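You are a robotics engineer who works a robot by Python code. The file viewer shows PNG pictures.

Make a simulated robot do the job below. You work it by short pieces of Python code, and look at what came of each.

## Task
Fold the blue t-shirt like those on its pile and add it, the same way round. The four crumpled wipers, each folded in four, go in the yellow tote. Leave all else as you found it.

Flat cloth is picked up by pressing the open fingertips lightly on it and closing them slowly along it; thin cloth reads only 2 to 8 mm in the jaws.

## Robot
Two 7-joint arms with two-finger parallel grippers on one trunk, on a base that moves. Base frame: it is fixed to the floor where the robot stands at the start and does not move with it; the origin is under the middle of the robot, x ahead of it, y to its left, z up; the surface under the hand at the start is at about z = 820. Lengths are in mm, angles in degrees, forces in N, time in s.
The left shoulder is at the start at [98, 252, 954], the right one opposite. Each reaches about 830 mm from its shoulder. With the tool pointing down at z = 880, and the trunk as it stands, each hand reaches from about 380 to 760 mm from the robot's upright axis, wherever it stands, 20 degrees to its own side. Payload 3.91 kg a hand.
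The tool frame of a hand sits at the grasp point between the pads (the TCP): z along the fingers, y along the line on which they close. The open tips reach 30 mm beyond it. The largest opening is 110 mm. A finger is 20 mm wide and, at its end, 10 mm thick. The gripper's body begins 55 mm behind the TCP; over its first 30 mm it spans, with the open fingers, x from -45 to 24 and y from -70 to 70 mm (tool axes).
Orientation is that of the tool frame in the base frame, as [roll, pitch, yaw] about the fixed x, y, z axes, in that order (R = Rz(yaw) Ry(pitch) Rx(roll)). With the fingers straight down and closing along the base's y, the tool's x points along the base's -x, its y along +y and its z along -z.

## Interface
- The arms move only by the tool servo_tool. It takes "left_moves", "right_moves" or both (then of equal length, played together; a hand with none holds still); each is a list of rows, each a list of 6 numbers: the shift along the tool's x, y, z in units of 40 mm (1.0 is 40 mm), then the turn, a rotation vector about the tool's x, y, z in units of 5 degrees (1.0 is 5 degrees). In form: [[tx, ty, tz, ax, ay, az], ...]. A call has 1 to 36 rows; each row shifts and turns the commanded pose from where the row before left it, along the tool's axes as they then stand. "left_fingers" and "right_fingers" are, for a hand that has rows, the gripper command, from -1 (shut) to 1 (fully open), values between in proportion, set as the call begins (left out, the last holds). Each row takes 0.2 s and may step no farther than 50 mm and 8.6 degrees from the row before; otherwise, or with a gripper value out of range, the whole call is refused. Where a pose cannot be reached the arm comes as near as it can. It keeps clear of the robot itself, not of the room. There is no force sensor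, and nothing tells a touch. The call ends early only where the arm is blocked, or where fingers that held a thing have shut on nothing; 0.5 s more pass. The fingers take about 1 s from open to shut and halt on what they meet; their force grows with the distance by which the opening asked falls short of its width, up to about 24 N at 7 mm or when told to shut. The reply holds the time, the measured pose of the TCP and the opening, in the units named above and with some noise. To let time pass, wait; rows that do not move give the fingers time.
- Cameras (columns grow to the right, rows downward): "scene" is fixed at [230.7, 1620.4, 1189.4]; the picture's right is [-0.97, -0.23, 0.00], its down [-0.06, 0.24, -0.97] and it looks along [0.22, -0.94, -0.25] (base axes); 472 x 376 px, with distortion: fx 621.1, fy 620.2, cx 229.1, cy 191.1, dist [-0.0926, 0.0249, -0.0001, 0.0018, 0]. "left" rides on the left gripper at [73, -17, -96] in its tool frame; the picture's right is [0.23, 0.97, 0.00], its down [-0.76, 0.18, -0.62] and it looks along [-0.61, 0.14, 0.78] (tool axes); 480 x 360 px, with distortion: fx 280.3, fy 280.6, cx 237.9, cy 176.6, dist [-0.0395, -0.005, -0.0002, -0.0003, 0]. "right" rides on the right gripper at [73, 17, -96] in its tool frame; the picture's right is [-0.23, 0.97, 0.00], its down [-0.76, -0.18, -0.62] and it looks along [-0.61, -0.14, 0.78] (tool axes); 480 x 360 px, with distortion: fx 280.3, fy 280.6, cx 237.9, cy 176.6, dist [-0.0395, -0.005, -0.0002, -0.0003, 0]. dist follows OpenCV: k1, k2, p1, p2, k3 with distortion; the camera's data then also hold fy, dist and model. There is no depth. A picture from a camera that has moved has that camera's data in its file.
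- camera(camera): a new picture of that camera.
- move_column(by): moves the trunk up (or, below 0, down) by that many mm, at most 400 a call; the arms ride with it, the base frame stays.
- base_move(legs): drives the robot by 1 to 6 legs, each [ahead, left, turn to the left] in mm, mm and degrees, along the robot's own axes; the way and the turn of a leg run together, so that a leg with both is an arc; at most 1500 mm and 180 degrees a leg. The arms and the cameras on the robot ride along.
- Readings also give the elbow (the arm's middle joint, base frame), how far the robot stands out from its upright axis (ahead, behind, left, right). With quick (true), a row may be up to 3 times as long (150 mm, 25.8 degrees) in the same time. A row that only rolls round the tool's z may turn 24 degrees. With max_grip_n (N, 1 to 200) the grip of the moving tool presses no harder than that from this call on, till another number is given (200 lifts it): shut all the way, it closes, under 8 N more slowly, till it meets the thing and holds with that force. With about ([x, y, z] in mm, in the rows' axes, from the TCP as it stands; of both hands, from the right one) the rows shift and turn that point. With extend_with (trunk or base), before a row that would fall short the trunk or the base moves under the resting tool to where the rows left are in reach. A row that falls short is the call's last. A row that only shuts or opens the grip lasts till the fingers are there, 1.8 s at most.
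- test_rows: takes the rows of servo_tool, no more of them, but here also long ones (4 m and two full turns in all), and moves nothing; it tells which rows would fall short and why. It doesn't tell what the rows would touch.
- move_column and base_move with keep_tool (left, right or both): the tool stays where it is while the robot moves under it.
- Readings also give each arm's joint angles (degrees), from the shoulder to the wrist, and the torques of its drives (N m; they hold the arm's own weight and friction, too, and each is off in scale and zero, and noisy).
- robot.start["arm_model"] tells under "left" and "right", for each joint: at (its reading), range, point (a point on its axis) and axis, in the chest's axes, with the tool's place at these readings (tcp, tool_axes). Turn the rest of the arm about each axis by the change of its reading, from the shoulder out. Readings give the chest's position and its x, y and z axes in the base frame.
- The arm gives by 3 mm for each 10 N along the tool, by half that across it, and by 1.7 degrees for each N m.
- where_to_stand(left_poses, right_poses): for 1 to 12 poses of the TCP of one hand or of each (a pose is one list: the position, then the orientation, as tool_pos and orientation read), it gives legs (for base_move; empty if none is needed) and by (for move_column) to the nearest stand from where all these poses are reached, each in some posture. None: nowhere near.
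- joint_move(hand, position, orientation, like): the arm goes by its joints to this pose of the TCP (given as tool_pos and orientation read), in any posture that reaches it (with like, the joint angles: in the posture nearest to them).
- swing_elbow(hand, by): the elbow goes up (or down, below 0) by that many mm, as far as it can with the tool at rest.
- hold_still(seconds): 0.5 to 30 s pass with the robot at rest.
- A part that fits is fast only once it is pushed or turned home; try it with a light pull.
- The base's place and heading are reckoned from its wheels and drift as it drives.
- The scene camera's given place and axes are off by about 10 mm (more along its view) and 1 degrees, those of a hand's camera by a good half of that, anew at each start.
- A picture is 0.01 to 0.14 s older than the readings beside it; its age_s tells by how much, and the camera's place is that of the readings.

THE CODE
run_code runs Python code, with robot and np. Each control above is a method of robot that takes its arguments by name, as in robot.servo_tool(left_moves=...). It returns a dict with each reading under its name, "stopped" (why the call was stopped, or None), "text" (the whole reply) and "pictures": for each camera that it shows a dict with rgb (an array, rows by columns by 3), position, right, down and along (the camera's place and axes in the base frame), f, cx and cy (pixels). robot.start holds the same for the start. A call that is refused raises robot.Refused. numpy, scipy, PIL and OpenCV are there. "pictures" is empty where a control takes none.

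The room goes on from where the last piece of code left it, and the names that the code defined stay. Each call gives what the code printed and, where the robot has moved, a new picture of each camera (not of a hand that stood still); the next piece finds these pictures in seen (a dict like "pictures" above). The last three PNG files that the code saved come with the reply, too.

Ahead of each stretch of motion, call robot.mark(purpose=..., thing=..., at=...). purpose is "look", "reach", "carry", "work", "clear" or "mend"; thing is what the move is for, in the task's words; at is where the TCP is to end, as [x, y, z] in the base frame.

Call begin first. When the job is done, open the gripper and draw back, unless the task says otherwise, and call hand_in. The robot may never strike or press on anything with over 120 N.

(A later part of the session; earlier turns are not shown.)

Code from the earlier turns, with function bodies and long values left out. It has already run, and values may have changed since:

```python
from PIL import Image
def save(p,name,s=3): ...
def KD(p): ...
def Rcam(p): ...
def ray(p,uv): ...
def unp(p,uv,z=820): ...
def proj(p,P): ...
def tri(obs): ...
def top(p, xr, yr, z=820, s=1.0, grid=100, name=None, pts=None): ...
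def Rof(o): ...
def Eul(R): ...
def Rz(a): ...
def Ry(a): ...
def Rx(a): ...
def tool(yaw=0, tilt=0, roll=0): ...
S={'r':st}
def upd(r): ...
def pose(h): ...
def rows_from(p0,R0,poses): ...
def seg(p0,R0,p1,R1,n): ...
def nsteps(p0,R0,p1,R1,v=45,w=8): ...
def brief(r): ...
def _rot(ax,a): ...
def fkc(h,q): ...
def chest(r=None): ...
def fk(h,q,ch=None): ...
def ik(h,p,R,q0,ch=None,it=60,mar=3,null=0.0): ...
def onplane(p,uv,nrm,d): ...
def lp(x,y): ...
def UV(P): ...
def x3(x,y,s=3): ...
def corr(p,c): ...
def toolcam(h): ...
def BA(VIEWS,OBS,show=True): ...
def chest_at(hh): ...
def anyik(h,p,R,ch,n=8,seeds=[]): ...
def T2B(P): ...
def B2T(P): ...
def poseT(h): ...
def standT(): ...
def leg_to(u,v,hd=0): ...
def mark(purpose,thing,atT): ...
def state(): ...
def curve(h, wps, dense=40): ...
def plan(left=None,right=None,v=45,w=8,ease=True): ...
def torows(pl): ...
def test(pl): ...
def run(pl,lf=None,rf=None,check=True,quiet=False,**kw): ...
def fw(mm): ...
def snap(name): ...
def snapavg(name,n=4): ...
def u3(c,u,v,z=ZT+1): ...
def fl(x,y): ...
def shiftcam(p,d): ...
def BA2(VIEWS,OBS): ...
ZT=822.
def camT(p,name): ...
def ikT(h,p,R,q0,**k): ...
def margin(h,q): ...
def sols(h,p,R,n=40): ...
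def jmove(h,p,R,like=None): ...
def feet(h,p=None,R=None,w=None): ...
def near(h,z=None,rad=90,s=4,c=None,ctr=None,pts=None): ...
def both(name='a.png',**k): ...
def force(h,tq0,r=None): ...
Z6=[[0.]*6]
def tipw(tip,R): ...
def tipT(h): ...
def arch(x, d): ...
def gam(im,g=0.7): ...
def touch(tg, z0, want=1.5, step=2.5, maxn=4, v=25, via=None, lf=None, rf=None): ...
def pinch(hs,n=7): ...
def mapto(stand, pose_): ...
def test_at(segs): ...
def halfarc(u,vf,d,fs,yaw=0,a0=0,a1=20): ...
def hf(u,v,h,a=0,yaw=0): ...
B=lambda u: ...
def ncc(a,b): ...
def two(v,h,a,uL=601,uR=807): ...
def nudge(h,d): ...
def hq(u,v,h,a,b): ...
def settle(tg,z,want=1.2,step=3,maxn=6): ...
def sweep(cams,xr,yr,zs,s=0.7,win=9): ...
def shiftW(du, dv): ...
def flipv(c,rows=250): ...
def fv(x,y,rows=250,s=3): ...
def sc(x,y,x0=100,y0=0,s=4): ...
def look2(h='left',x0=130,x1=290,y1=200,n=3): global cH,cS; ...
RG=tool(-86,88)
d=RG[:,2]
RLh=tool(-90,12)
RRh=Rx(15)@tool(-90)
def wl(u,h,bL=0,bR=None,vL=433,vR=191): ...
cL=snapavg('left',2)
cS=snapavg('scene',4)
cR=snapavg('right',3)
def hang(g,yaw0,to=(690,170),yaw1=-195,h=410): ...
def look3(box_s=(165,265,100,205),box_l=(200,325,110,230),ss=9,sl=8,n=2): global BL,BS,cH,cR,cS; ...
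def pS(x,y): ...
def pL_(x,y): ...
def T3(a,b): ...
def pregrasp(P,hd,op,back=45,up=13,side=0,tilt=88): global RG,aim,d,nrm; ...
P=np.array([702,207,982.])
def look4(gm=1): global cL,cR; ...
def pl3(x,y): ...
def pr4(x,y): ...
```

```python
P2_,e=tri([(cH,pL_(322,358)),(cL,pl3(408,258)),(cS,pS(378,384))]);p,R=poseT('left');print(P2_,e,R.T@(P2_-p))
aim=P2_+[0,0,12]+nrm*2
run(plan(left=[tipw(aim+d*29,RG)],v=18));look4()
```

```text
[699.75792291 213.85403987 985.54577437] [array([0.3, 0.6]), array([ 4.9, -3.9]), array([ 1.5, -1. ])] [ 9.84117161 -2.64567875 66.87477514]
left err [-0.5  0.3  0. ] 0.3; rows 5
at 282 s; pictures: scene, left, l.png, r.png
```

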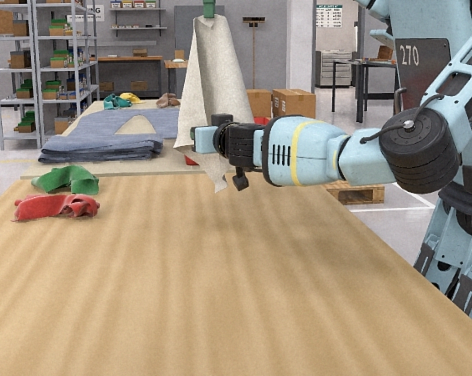

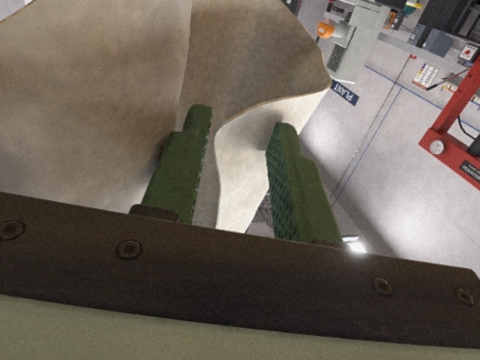

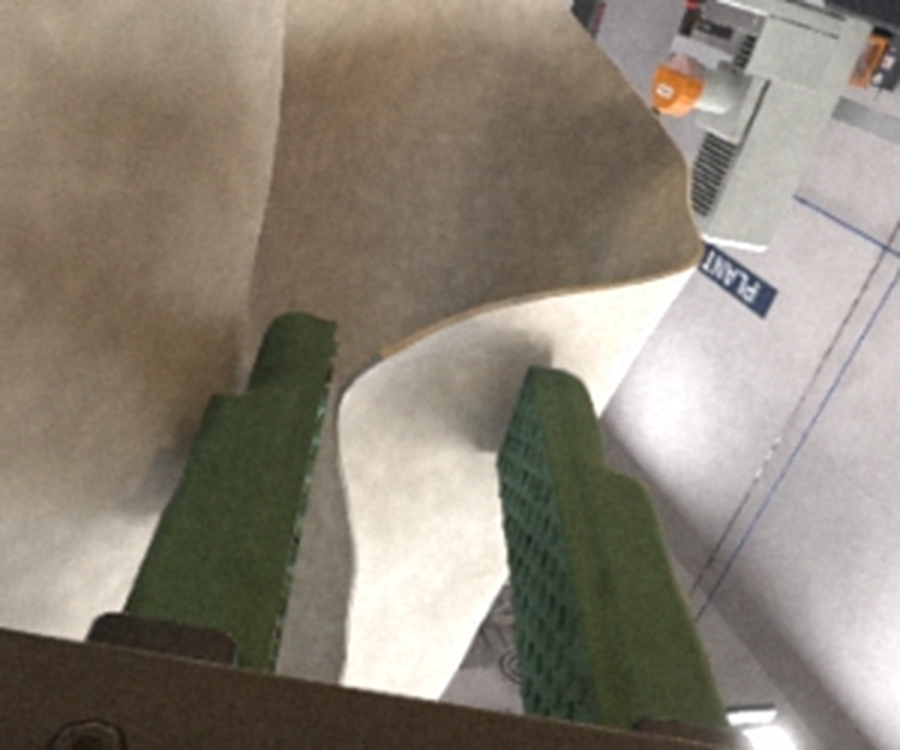

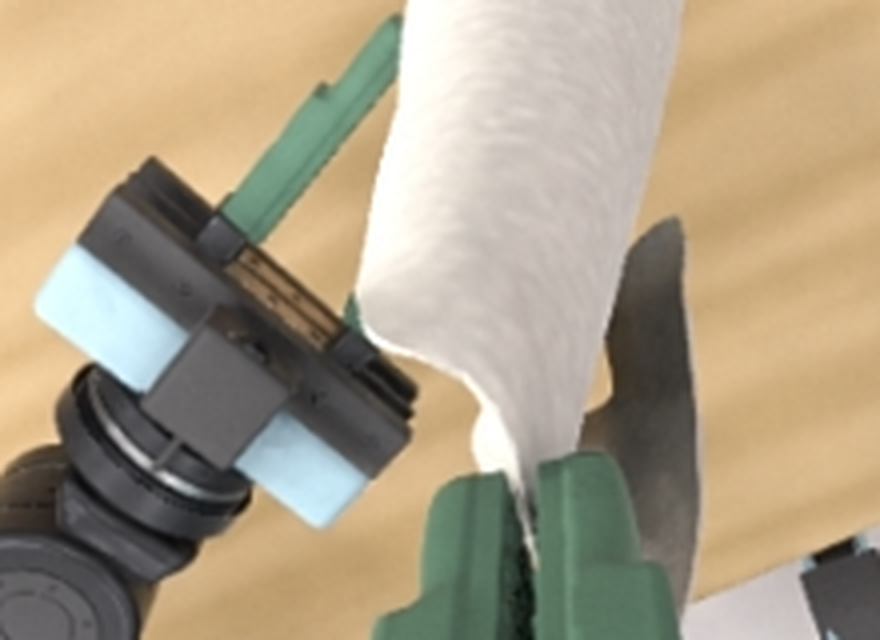

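```python
mark('work','the white wiper',[750,430,1155])
pinch(['left'],200);cL=snap('left');save(cL['rgb'][:250,100:400],'l.png',2)
def spread(hd,yaw0=-195,span=233,u=750):
    tl_=tipT('left');tr_=tipT('right')
    eL=np.array([u,195+span,1125.]);eR=np.array([u,195,1125.])
    L=[tipw([tl_[0]+(u-tl_[0])*0.2,tl_[1]+70,tl_[2]+25],tool(hd+(-90-hd)*0.3,70)),tipw([tl_[0]+(u-tl_[0])*0.6,365,1075],tool(hd+(-90-hd)*0.7,40)),tipw(eL,RLh)]
    R=[tipw([tr_[0]+(u-tr_[0])*0.15,175,1213],tool(yaw0+(-90-yaw0)*0.3)),tipw([tr_[0]+(u-tr_[0])*0.55,185,1172],Rx(6)@tool(yaw0+(-90-yaw0)*0.68)),tipw(eR,RRh)]
    pl=plan(left=L,right=R,v=28)
    print('max span',max(np.linalg.norm(a[0]+30*a[1][:,2]-b[0]-30*b[1][:,2]) for a,b in zip(pl['left'],pl['right'])).round(0),'start',np.linalg.norm(tl_-tr_).round(0))
    return run(pl)
if S['r']['left_grip_width']>0.8 and spread(-72): upd(robot.hold_still(seconds=1))
state();cS=snap('scene');save(cS['rgb'][:300,100:330],'s.png',2.5)
```

```text
pinch {'left': 2.1} None 283.1
max span 233.0 start 235.0
left err [-0.1 -0.3  1.1] 0.4; right err [ 0.2 -0.1  0.3] 0.1; rows 15
t 289.0 stopped None stand [182.3 247.2  -0.5] chest z 1250.6
  left [ 750.   433.8 1155.3] zdir [-0.   -0.21 -0.98] ydir [ 1.    0.01 -0.  ] w 2.1 q [118, 31, -104, 70, 115, -83, -52] elb [ 491.  640. 1330.]
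  right [ 750.1  186.9 1153.9] zdir [ 0.    0.26 -0.97] ydir [ 1. -0.  0.] w 2.7 q [110, 15, -91, 62, -72, 85, -43] elb [ 519.  -65. 1302.]
at 290 s; pictures: scene, right, left, l.png, s.png
```

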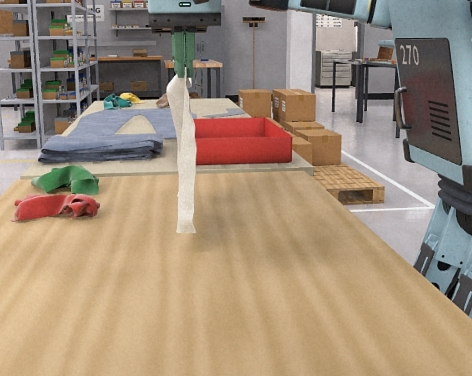

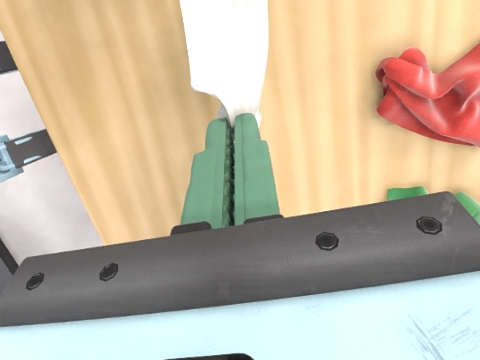

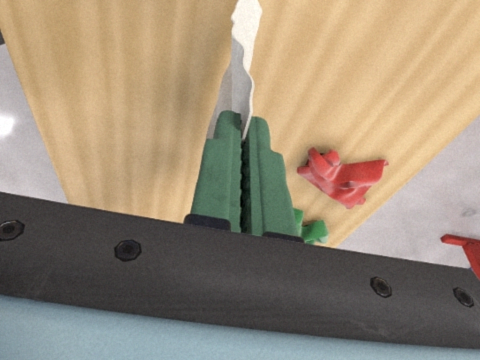

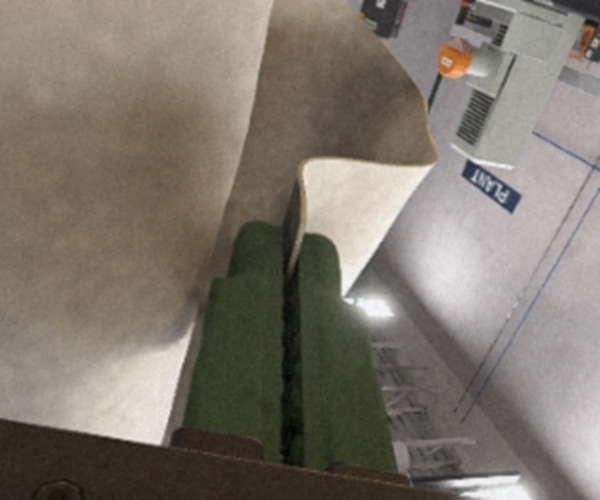

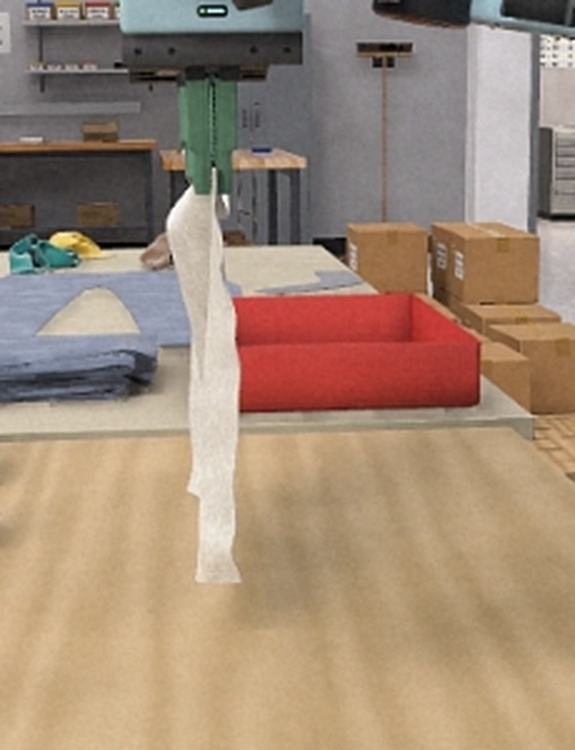

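```python
def laydown(name):
    f=lambda u,h,b=0:(tipw([u,430,ZT+h],Ry(-b)@tool(-90,8)),tipw([u,194,ZT+h],Ry(-b)@Rx(10)@tool(-90)))
    w=[f(705,275),f(650,235,5),f(580,180,8),f(510,127,5)]
    pl=plan(left=[x[0] for x in w],right=[x[1] for x in w],v=25)
    mark('work',name,pl['right'][-1][0]);run(pl);state()
    global cS,cL,cR
    cS=snapavg('scene',1);cL=snapavg('left',2);cR=snapavg('right',2)
    Image.fromarray(np.hstack([top(c,(450,760),(120,500),z=ZT+2,s=1.9,grid=50) for c in(cL,cR)])).save('a.png')
laydown('the white wiper')
```

```text
left err [ 0.6  2.3 -1.6] 0.4; right err [-0.3 -0.5  0.4] 0.2; rows 14
t 293.6 stopped None stand [182.3 247.2  -0.5] chest z 1250.8
  left [508.1 436.5 977. ] zdir [ 0.09 -0.13 -0.99] ydir [ 1.   -0.    0.09] w 2.1 q [112, 52, -120, 134, 75, -62, -6] elb [ 426.  744. 1275.]
  right [507.1 188.3 978.8] zdir [ 0.09  0.17 -0.98] ydir [1.   0.   0.09] w 2.7 q [103, 28, -108, 126, -106, 66, 9] elb [ 499. -142. 1249.]
at 294 s; pictures: scene, right, left, a.png
```

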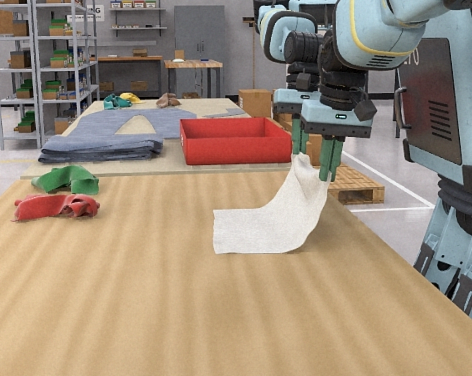

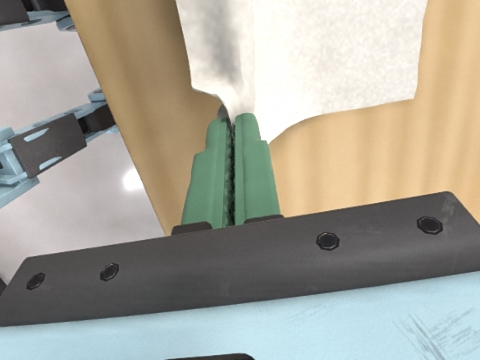

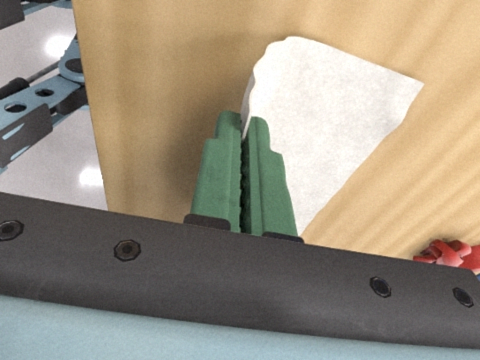

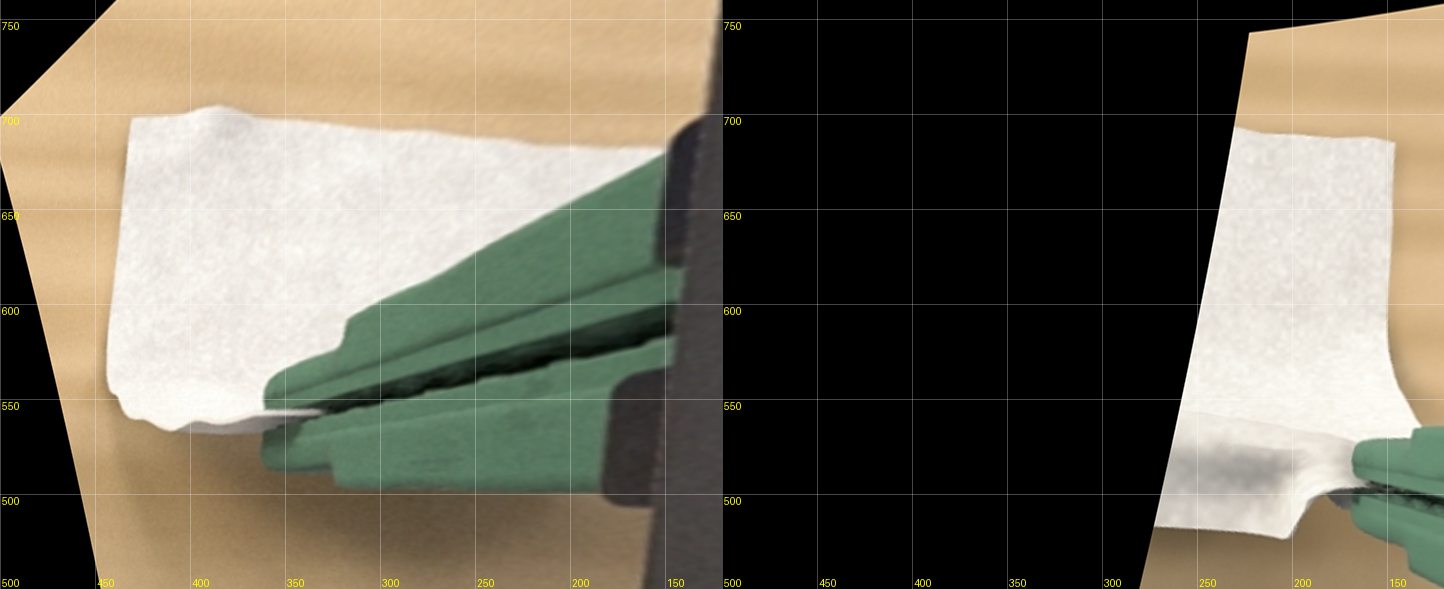

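```python
def foldover(name,eL,eR):
    eL=np.array(eL,float);eR=np.array(eR,float);sL=tipT('left')[:2];sR=tipT('right')[:2]
    def f(t,h,bL,bR,du=0):
        a=sL+(eL-sL)*t;b=sR+(eR-sR)*t
        return tipw([a[0]+du,a[1],ZT+h],Ry(-bL)@tool(-90,5)),tipw([b[0]+du,b[1],ZT+h],Ry(-bR)@Rx(6)@tool(-90))
    w=[f(0.33,113,-8,-6),f(0.75,74,-20,-14),f(0.97,38,-27,-19),f(1,20,-28,-20)]
    if not run(plan(left=[x[0] for x in w],right=[x[1] for x in w],v=[22,22,20,14])): return
    c=(eL+eR)/2
    mark('clear',name,[c[0]-30,c[1],1050])
    upd(robot.servo_tool(left_moves=Z6,right_moves=Z6,left_fingers=fw(24),right_fingers=fw(26)))
    w=[f(1,18,-20,-10,26),f(1,14,-8,0,68),f(1,60,0,0,66)]
    run(plan(left=[x[0] for x in w]+[hf(c[0]-85,c[1]+50,215,0,-20)],right=[x[1] for x in w]+[hf(600,40,230,0,-20)],v=[18,20,30,45]),lf=None)
    state()
    global cS,cL
    cS=snapavg('scene',2);cL=snapavg('left',2)
    Image.fromarray(top(cL,(500,760),(110,490),z=ZT+4,s=2.6,grid=50)).save('a.png');save(cS['rgb'][180:280,180:340],'s.png',5)
foldover('the white wiper',[661,418],[633,177])
```

```text
left err [ 0.1 -1.2  0.6] 0.3; right err [-0.3  0.1 -0.7] 0.2; rows 12
left err [0.7 0.1 0.6] 0.3; right err [ 1.7  0.1 -0.4] 0.3; rows 15
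t 300.8 stopped None stand [182.3 247.2  -0.5] chest z 1250.3
  left [ 562.7  347.6 1067.6] zdir [-0.  0. -1.] ydir [0.34 0.94 0.  ] w 24.0 q [128, 27, -119, 115, 106, -67, 60] elb [ 485.  623. 1372.]
  right [ 601.7   40.1 1081.6] zdir [-0. -0. -1.] ydir [ 0.34  0.94 -0.  ] w 25.5 q [115, 45, -104, 112, -82, 83, -96] elb [ 443. -222. 1304.]
at 301 s; pictures: scene, right, left, a.png, s.png
```

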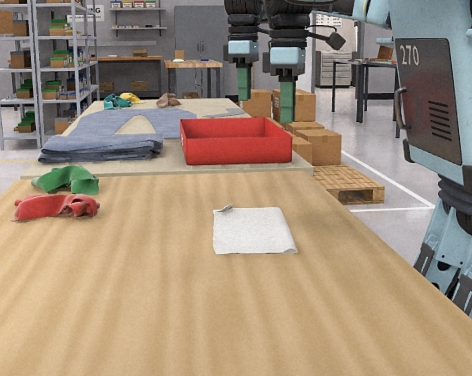

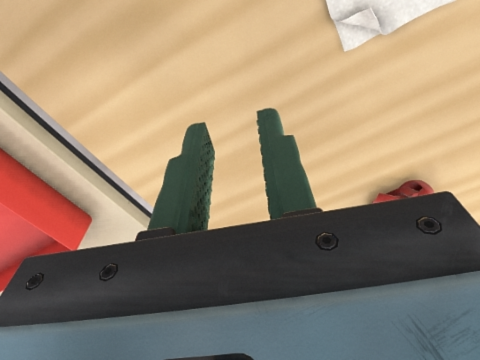

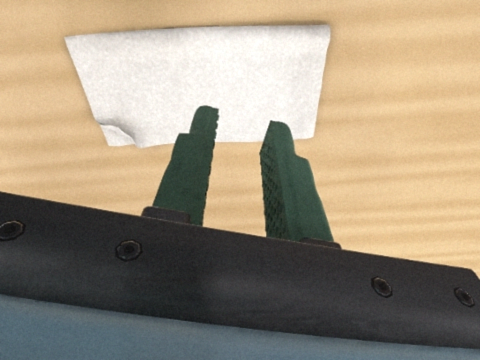

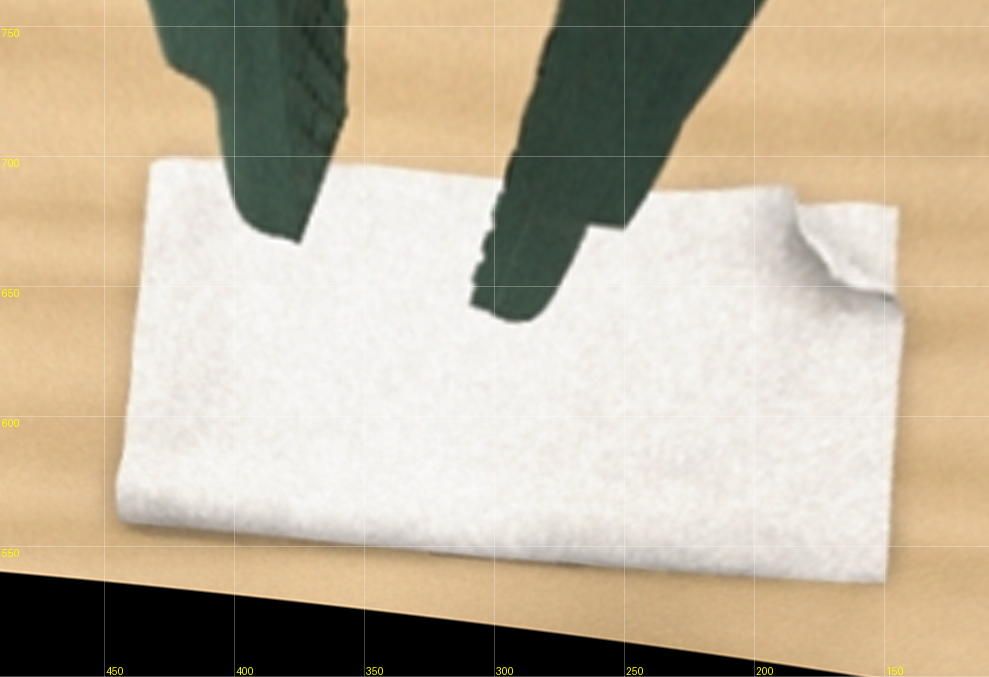

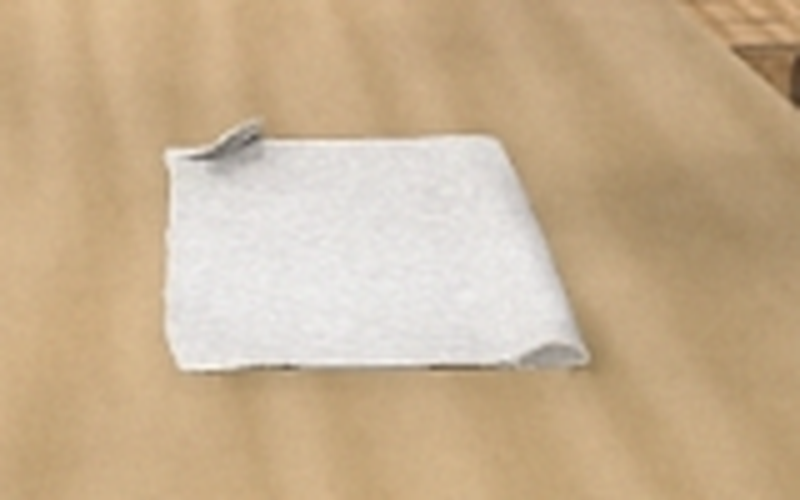

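```python
Rb=Rz(-45)@Ry(12)@tool(0)
pl=plan(right=[tipw([625,185,ZT+70],Rb),tipw([630,192,ZT+9],Rb),tipw([655,168,ZT+8.5],Rb),tipw([690,133,ZT+8],Rb),tipw([700,120,ZT+50],Rb),hf(620,30,230,0,-20)],v=[45,25,14,14,30,45])
mark('work','the white wiper',[690,133,860])
run(pl,rf=fw(6));state()
cL=snapavg('left',2);Image.fromarray(top(cL,(500,760),(110,490),z=ZT+4,s=2.6,grid=50)).save('a.png')
```

```text
right err [-0.5  0.2  0.5] 0.4; rows 22
t 305.7 stopped None stand [182.3 247.2  -0.5] chest z 1250.8
  left [ 563.   347.6 1067.2] zdir [-0.  0. -1.] ydir [0.35 0.94 0.  ] w 24.0 q [127, 27, -119, 115, 106, -67, 59] elb [ 484.  623. 1372.]
  right [ 619.5   30.2 1082.5] zdir [ 0.    0.01 -1.  ] ydir [0.34 0.94 0.01] w 5.4 q [114, 45, -103, 108, -82, 84, -100] elb [ 443. -222. 1301.]
at 306 s; pictures: scene, right, a.png
```

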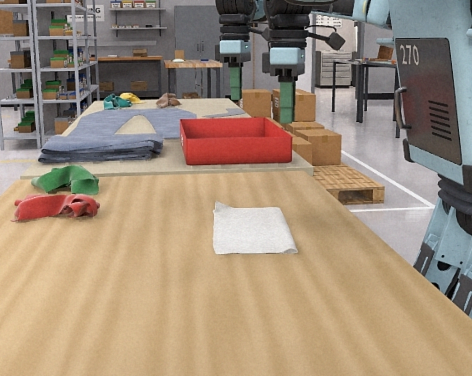

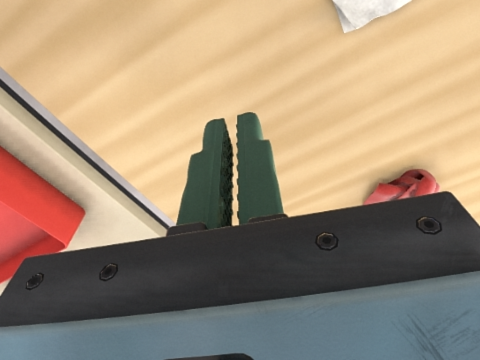

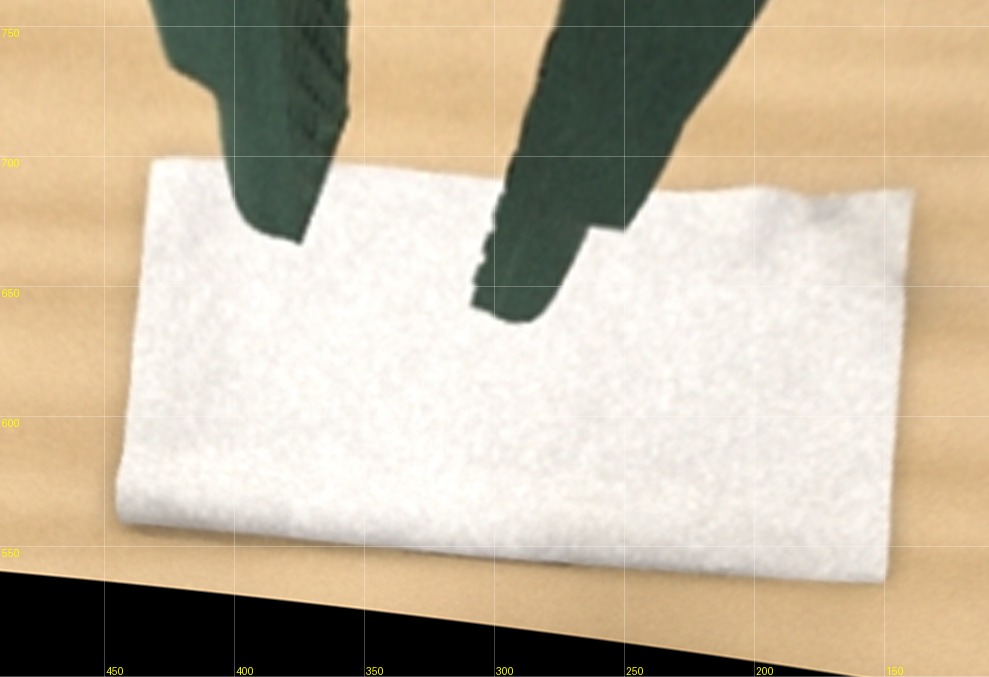

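```python
def midlift(name,g,yaw=0,zc=819.5,h=190):
    g=np.array(g,float)
    mark('reach',name,[*g,855])
    if not run(plan(left=[hf(*g,110,0,yaw),hf(*g,25,0,yaw)],v=[45,30]),lf=fw(54)): return
    settle({'left':(g,tool(yaw))},{'left':zc},want=2)
    mark('work',name,[*g,1040]);pinch(['left']);pinch(['left'],200)
    run(plan(left=[hf(*g,40,0,yaw),hf(*g,h,0,yaw)],v=[15,25]));state()
    global cS
    cS=snap('scene');save(cS['rgb'][60:260,170:350],'s.png',3)
midlift('the white wiper',[620,292],-3.5)
```

```text
left err [0.2 0.  0.2] 0.4; rows 7
give {'left': 2.7} tip z {'left': 822.2}
pinch {'left': 13.2} None 312.3
pinch {'left': 11.1} None 312.9
left err [-0.5  0.6 -2.1] 0.3; rows 10
t 315.3 stopped None stand [182.3 247.2  -0.5] chest z 1249.8
  left [ 619.5  292.6 1039.9] zdir [ 0. -0. -1.] ydir [ 0.07  1.   -0.  ] w 11.1 q [119, 17, -115, 98, 105, -69, 71] elb [ 517.  565. 1333.]
  right [ 619.8   30.1 1082.5] zdir [ 0.    0.01 -1.  ] ydir [0.34 0.94 0.01] w 5.4 q [115, 45, -103, 108, -82, 84, -100] elb [ 444. -222. 1300.]
at 316 s; pictures: scene, left, s.png
```

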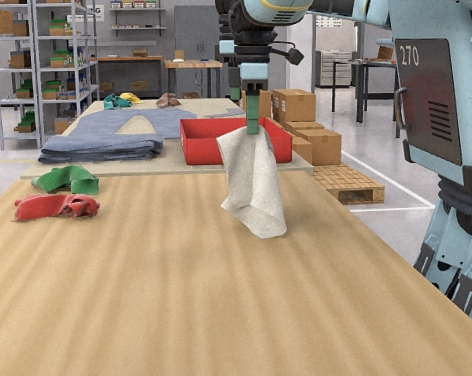

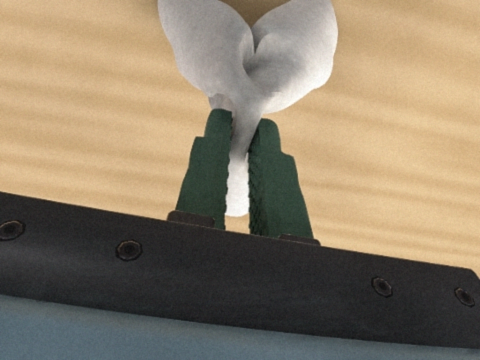

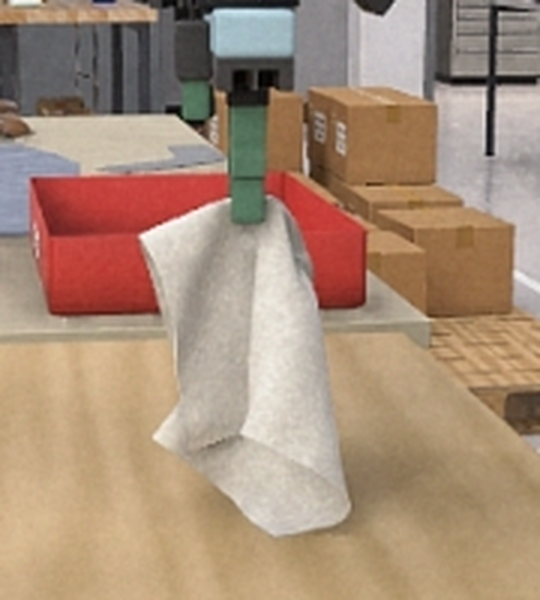

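```python
cS=snapavg('scene',4);cL=snapavg('left',2);cR=snapavg('right',2)
save(gam(cS['rgb'][115:245,205:300],1.5),'s.png',8);save(gam(cL['rgb'][:240,120:360],1.2),'l.png',3.5)
print(onplane(cS,[(217,138),(221,206),(262,238),(286,232),(250,205),(272,143)],np.array([0,1.,0]),300).round(0))
```

```text
[[ 690.  300. 1005.]
 [ 683.  300.  873.]
 [ 603.  300.  805.]
 [ 555.  300.  816.]
 [ 627.  300.  873.]
 [ 585.  300.  993.]]
at 317 s; pictures: s.png, l.png
```

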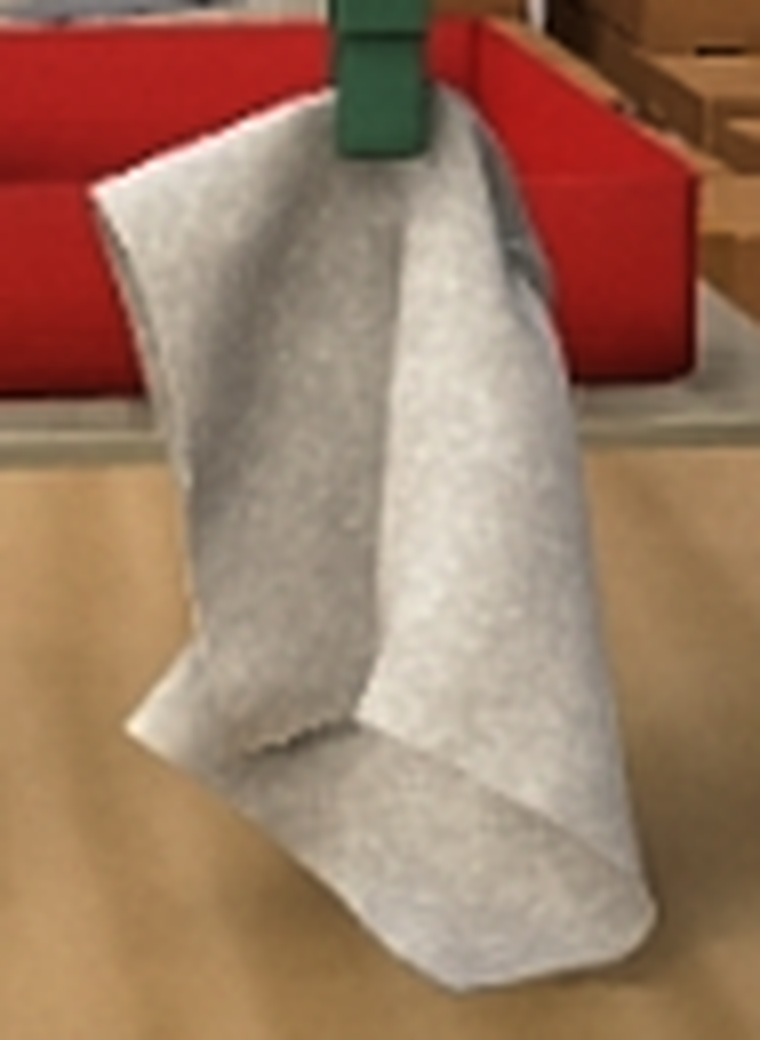

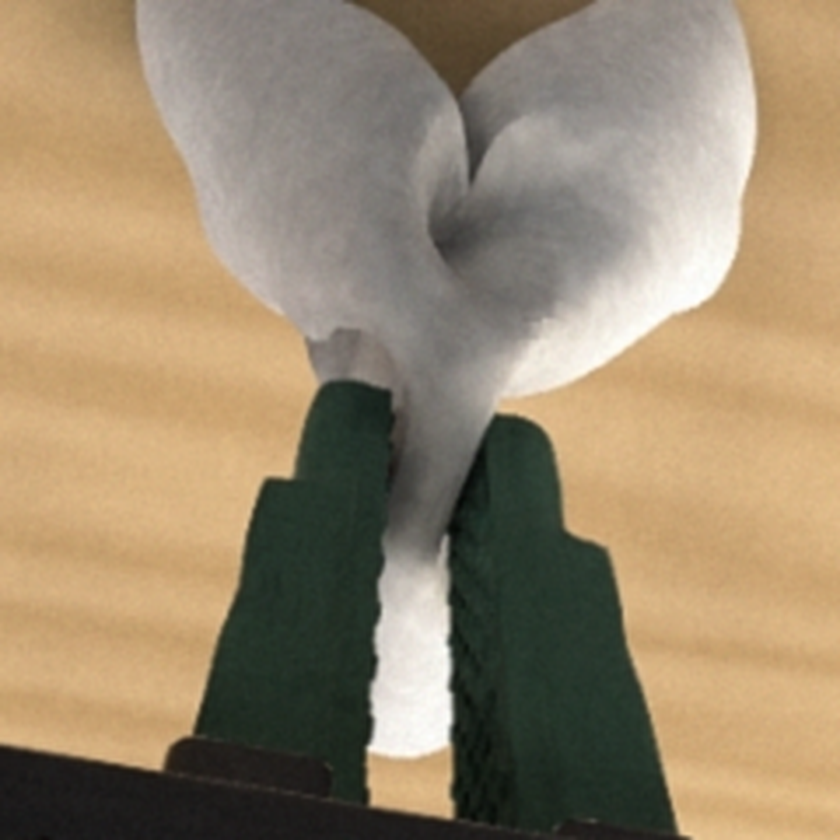

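```python
mark('mend','the white wiper',[700,60,1000])
pl=plan(right=[tipw([690,50,ZT+215],Rx(25)@tool(-55)),tipw([720,90,ZT+190],Rx(72)@Rz(0)@tool(-90))],v=40)
Rv=Rz(20)@Rx(72)@tool(-90)
pl=plan(right=[tipw([700,60,ZT+215],Rx(25)@tool(-45)),tipw([730,100,ZT+170],Rv)],v=40)
run(pl,rf=fw(90));state()
cR=snapavg('right',2);save(gam(cR['rgb'][:250],1.3),'r.png',3)
```

```text
right err [0.5 0.  1.3] 0.4; rows 13
t 319.9 stopped None stand [182.3 247.2  -0.5] chest z 1250.0
  left [ 619.8  292.5 1040.3] zdir [ 0. -0. -1.] ydir [ 0.07  1.   -0.  ] w 11.1 q [119, 17, -115, 98, 105, -69, 71] elb [ 517.  565. 1334.]
  right [ 740.3   73.2 1002.6] zdir [-0.33  0.89 -0.31] ydir [ 0.94  0.35 -0.  ] w 89.7 q [83, 17, -85, 20, -29, 102, -111] elb [ 507.  -76. 1149.]
at 320 s; pictures: scene, right, r.png
```

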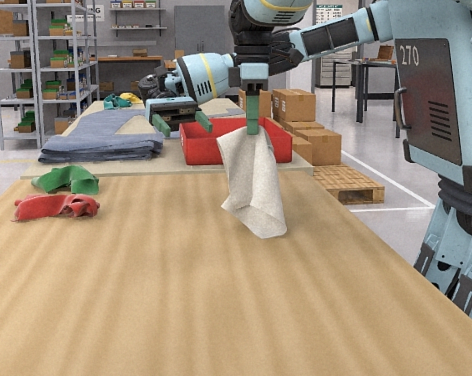

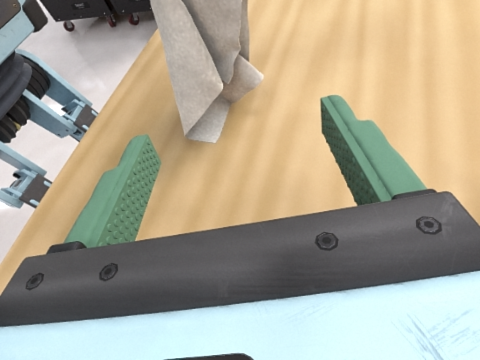

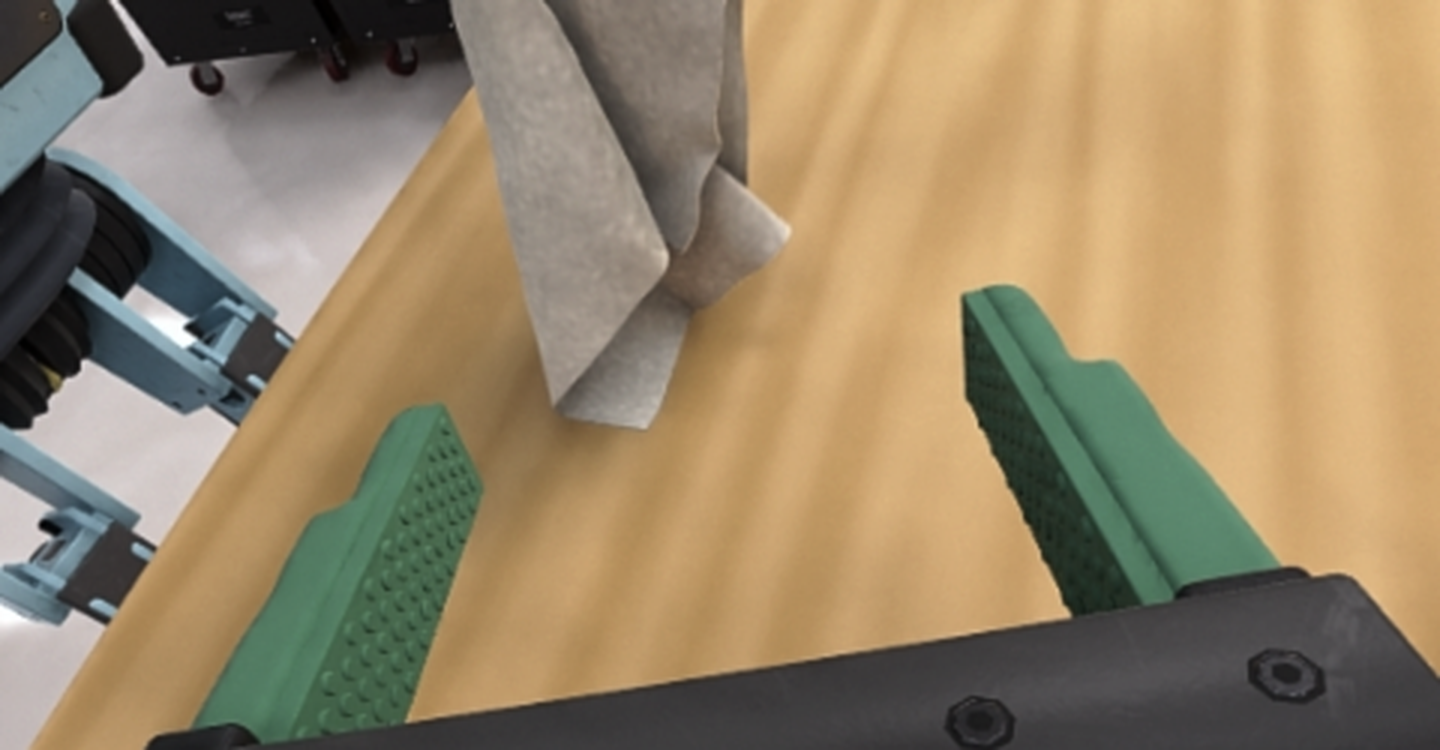

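```python
print(unp(cR,x3(645,428),ZT+1))
mark('mend','the white wiper',[470,292,890])
pl=plan(left=[hf(560,292,170),hf(500,292,110),hf(465,292,45)],right=[tipw([710,60,ZT+200],Rx(40)@tool(-55)),tipw([660,60,ZT+215],Rx(15)@tool(-30)),hf(620,70,215,0,-10)],v=28)
if run(pl):
    upd(robot.servo_tool(left_moves=Z6,left_fingers=fw(40)))
    run(plan(left=[hf(465,295,100),hf(520,370,240,0,-15)],v=[30,45]),lf=1)
state()
cL=snapavg('left',2);cR=snapavg('right',2);cS=snapavg('scene',2)
Image.fromarray(gam(top(cL,(420,720),(130,470),z=ZT+4,s=2.8,grid=50),1.4)).save('a.png');save(gam(cS['rgb'][170:280,200:380],1.3),'s.png',5)
```

```text
[625.99311122 221.08743339 823.        ]
left err [-0.7  0.  -0.8] 0.4; right err [ 0.2  0.4 -1.2] 0.3; rows 14
left err [ 0.1  1.  -0.2] 0.2; rows 7
t 326.4 stopped None stand [182.3 247.1  -0.5] chest z 1250.7
  left [ 520.1  371.  1091.8] zdir [-0. -0. -1.] ydir [ 0.26  0.97 -0.  ] w 109.5 q [132, 33, -117, 126, 107, -68, 69] elb [ 460.  655. 1386.]
  right [ 620.2   70.3 1065.6] zdir [-0. -0. -1.] ydir [ 0.18  0.98 -0.  ] w 89.7 q [113, 39, -104, 106, -83, 82, -104] elb [ 466. -193. 1297.]
at 326 s; pictures: scene, right, left, a.png, s.png
```

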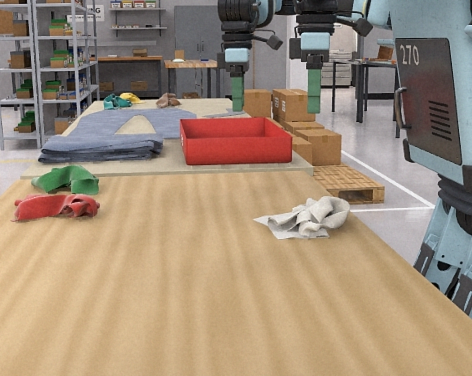

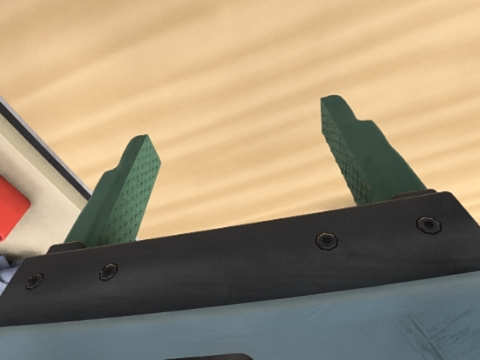

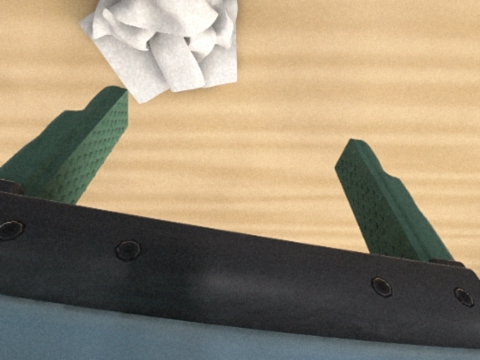

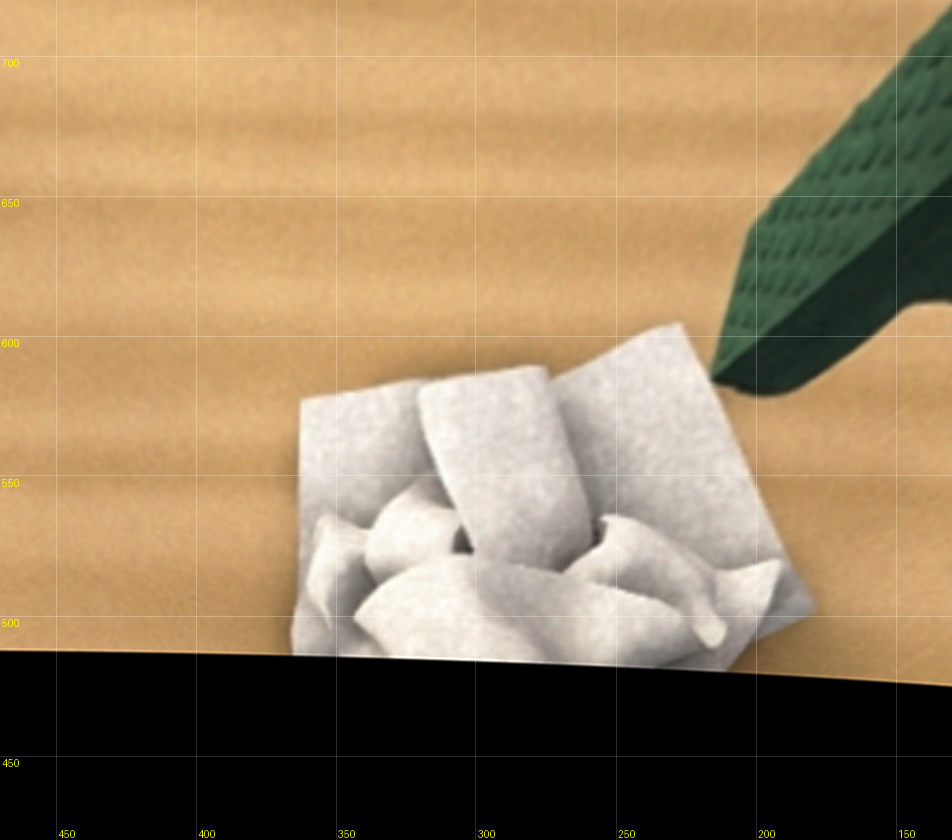

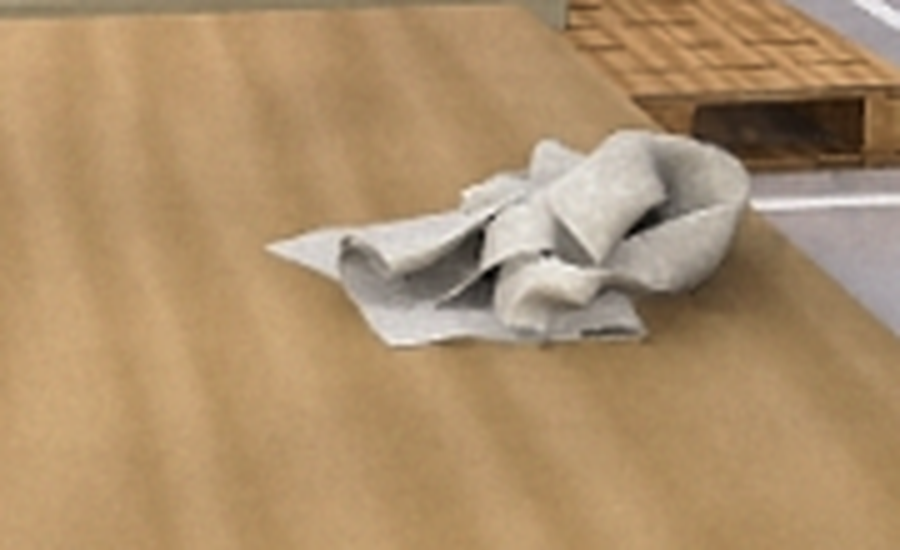

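```python
g=np.array([577.5,229.]);Rg=tool(-66.5)
mark('mend','the white wiper',[*g,855])
pl=plan(right=[tipw([590,190,ZT+120],tool(-50)),tipw([*g,ZT+35],Rg)],left=[hf(530,420,215,0,-45),hf(545,450,190,0,-75)],v=[45,30]);run(pl,rf=fw(32),lf=fw(32))
Image.fromarray(gam(near('right',rad=60,s=5),1.4)).save('a.png')
```

```text
left err [0.1 0.  0.5] 0.2; right err [-0.7  0.5  0.8] 0.5; rows 10
at 329 s; pictures: scene, right, left, a.png
```

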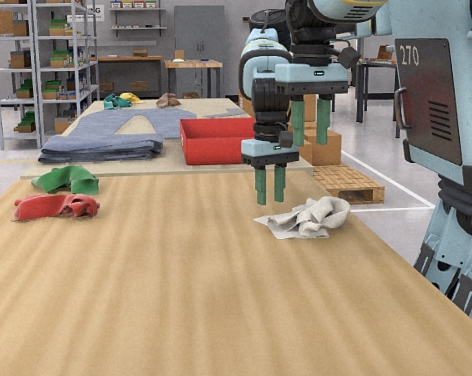

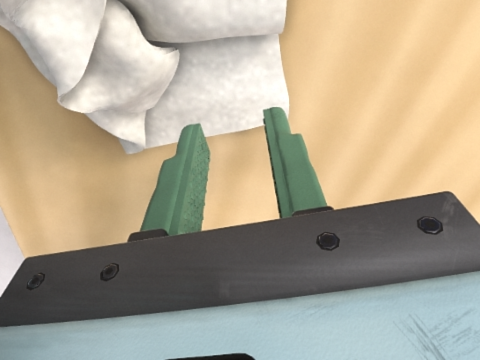

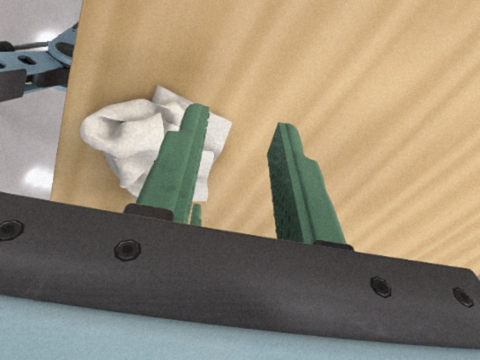

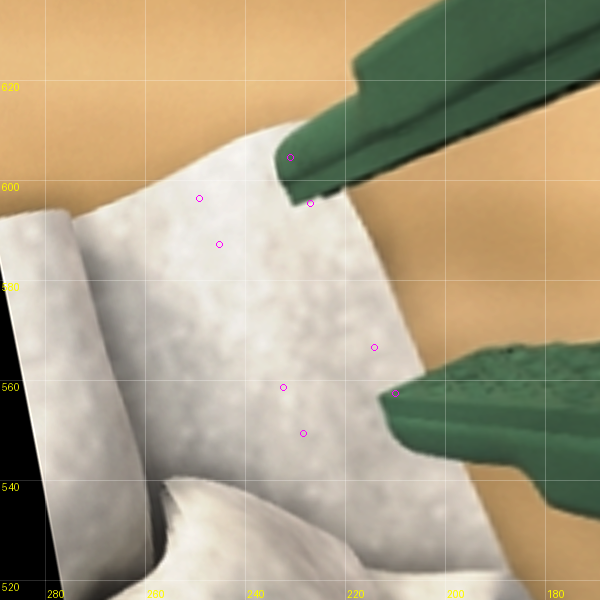

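```python
g=np.array([583,229.])
settle({'right':(g,Rg)},{'right':822.5},want=1.8);pinch(['right']);pinch(['right'],200)
gL=np.array([556,349.])
pl=plan(right=[tipw([590,210,ZT+22],tool(-72)),tipw([590,135,ZT+30],tool(-88))],left=[hf(550,420,150,0,-85),hf(*gL,60,0,-90)],v=[20,22])
run(pl);state()
Image.fromarray(gam(near('left',rad=70,s=5),1.4)).save('a.png')
```

```text
give {'right': 1.5} tip z {'right': 824.0}
give {'right': 4.3} tip z {'right': 823.8}
pinch {'right': 2.7} None 332.9
pinch {'right': 2.7} None 333.2
left err [ 0.8 -0.1  0.1] 0.3; right err [-0.5 -0.6 -3.6] 0.3; rows 9
t 335.4 stopped None stand [182.3 247.2  -0.5] chest z 1250.4
  left [556.8 348.9 912.1] zdir [ 0.  0. -1.] ydir [ 1. -0.  0.] w 32.7 q [107, 24, -123, 111, 83, -59, -3] elb [ 516.  609. 1262.]
  right [589.5 134.4 878.4] zdir [-0.   -0.01 -1.  ] ydir [ 1.    0.03 -0.  ] w 2.7 q [95, 26, -114, 101, -101, 65, -14] elb [ 503. -128. 1204.]
at 336 s; pictures: scene, right, left, a.png
```

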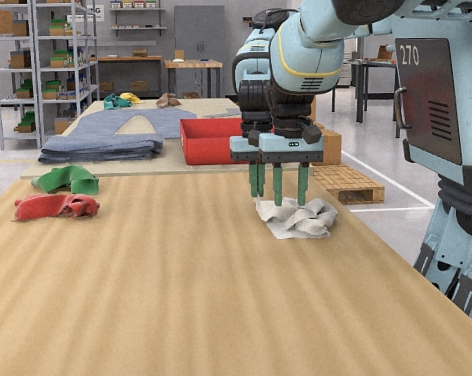

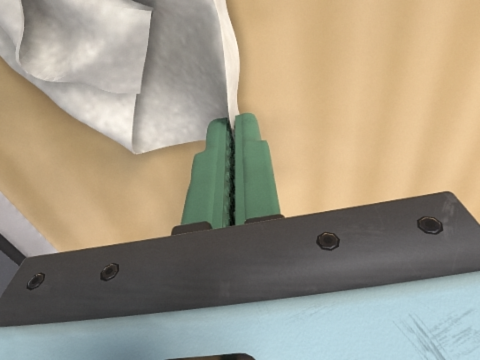

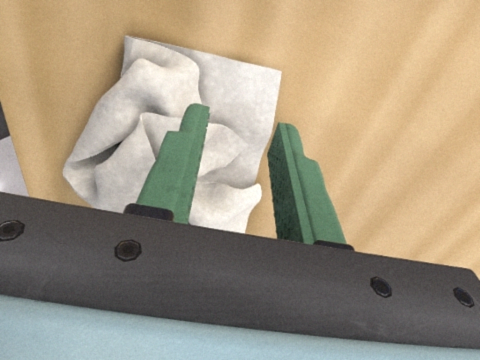

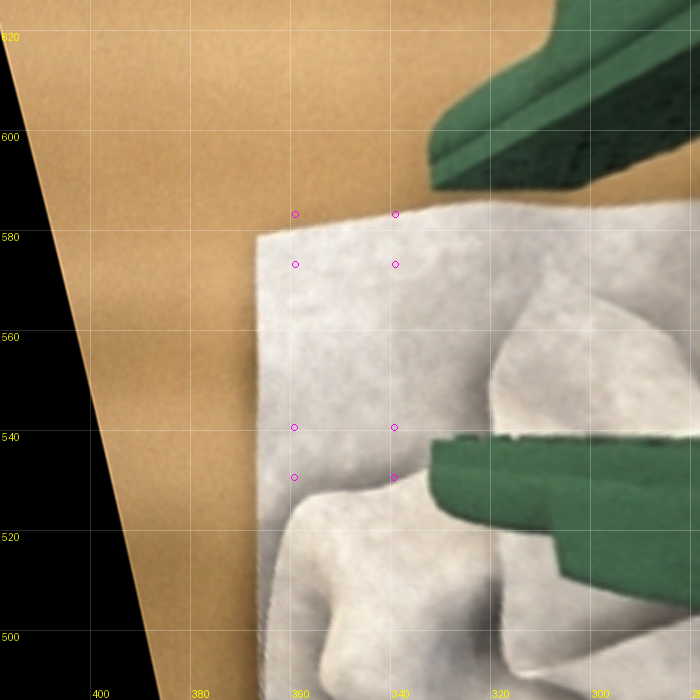

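```python
gL=np.array([556.5,354.])
run(plan(left=[hf(*gL,16,0,-90)],v=30),lf=fw(30),quiet=True)
settle({'left':(gL,tool(-90))},{'left':819.5},want=1.8);pinch(['left']);pinch(['left'],200)
if S['r']['left_grip_width']>1:
    pl=plan(left=[hf(570,370,60,0,-90),hf(640,410,220,0,-90),hf(720,434,310,0,-90)],right=[hf(592,135,62,0,-90),hf(645,162,220,0,-90),hf(720,182,310,0,-90)],v=[20,30,30])
    if run(pl): upd(robot.hold_still(seconds=1.5))
state();cS=snap('scene');save(cS['rgb'][:300,100:330],'s.png',2.5)
```

```text
give {'left': 2.5} tip z {'left': 822.0}
pinch {'left': 2.7} None 339.3
pinch {'left': 2.7} None 339.7
left err [ 0.2 -1.1 -2.9] 0.3; right err [ 1.6  0.  -0.6] 0.4; rows 15
t 344.9 stopped None stand [182.3 247.2  -0.5] chest z 1250.5
  left [ 719.9  432.6 1159.3] zdir [ 0.    0.01 -1.  ] ydir [ 1. -0.  0.] w 2.4 q [125, 29, -111, 79, 112, -86, -44] elb [ 485.  632. 1361.]
  right [ 721.3  181.9 1161.6] zdir [-0. -0. -1.] ydir [ 1.   -0.01 -0.  ] w 2.7 q [116, 12, -97, 66, -75, 93, -36] elb [ 516.  -47. 1330.]
at 345 s; pictures: scene, right, left, s.png
```

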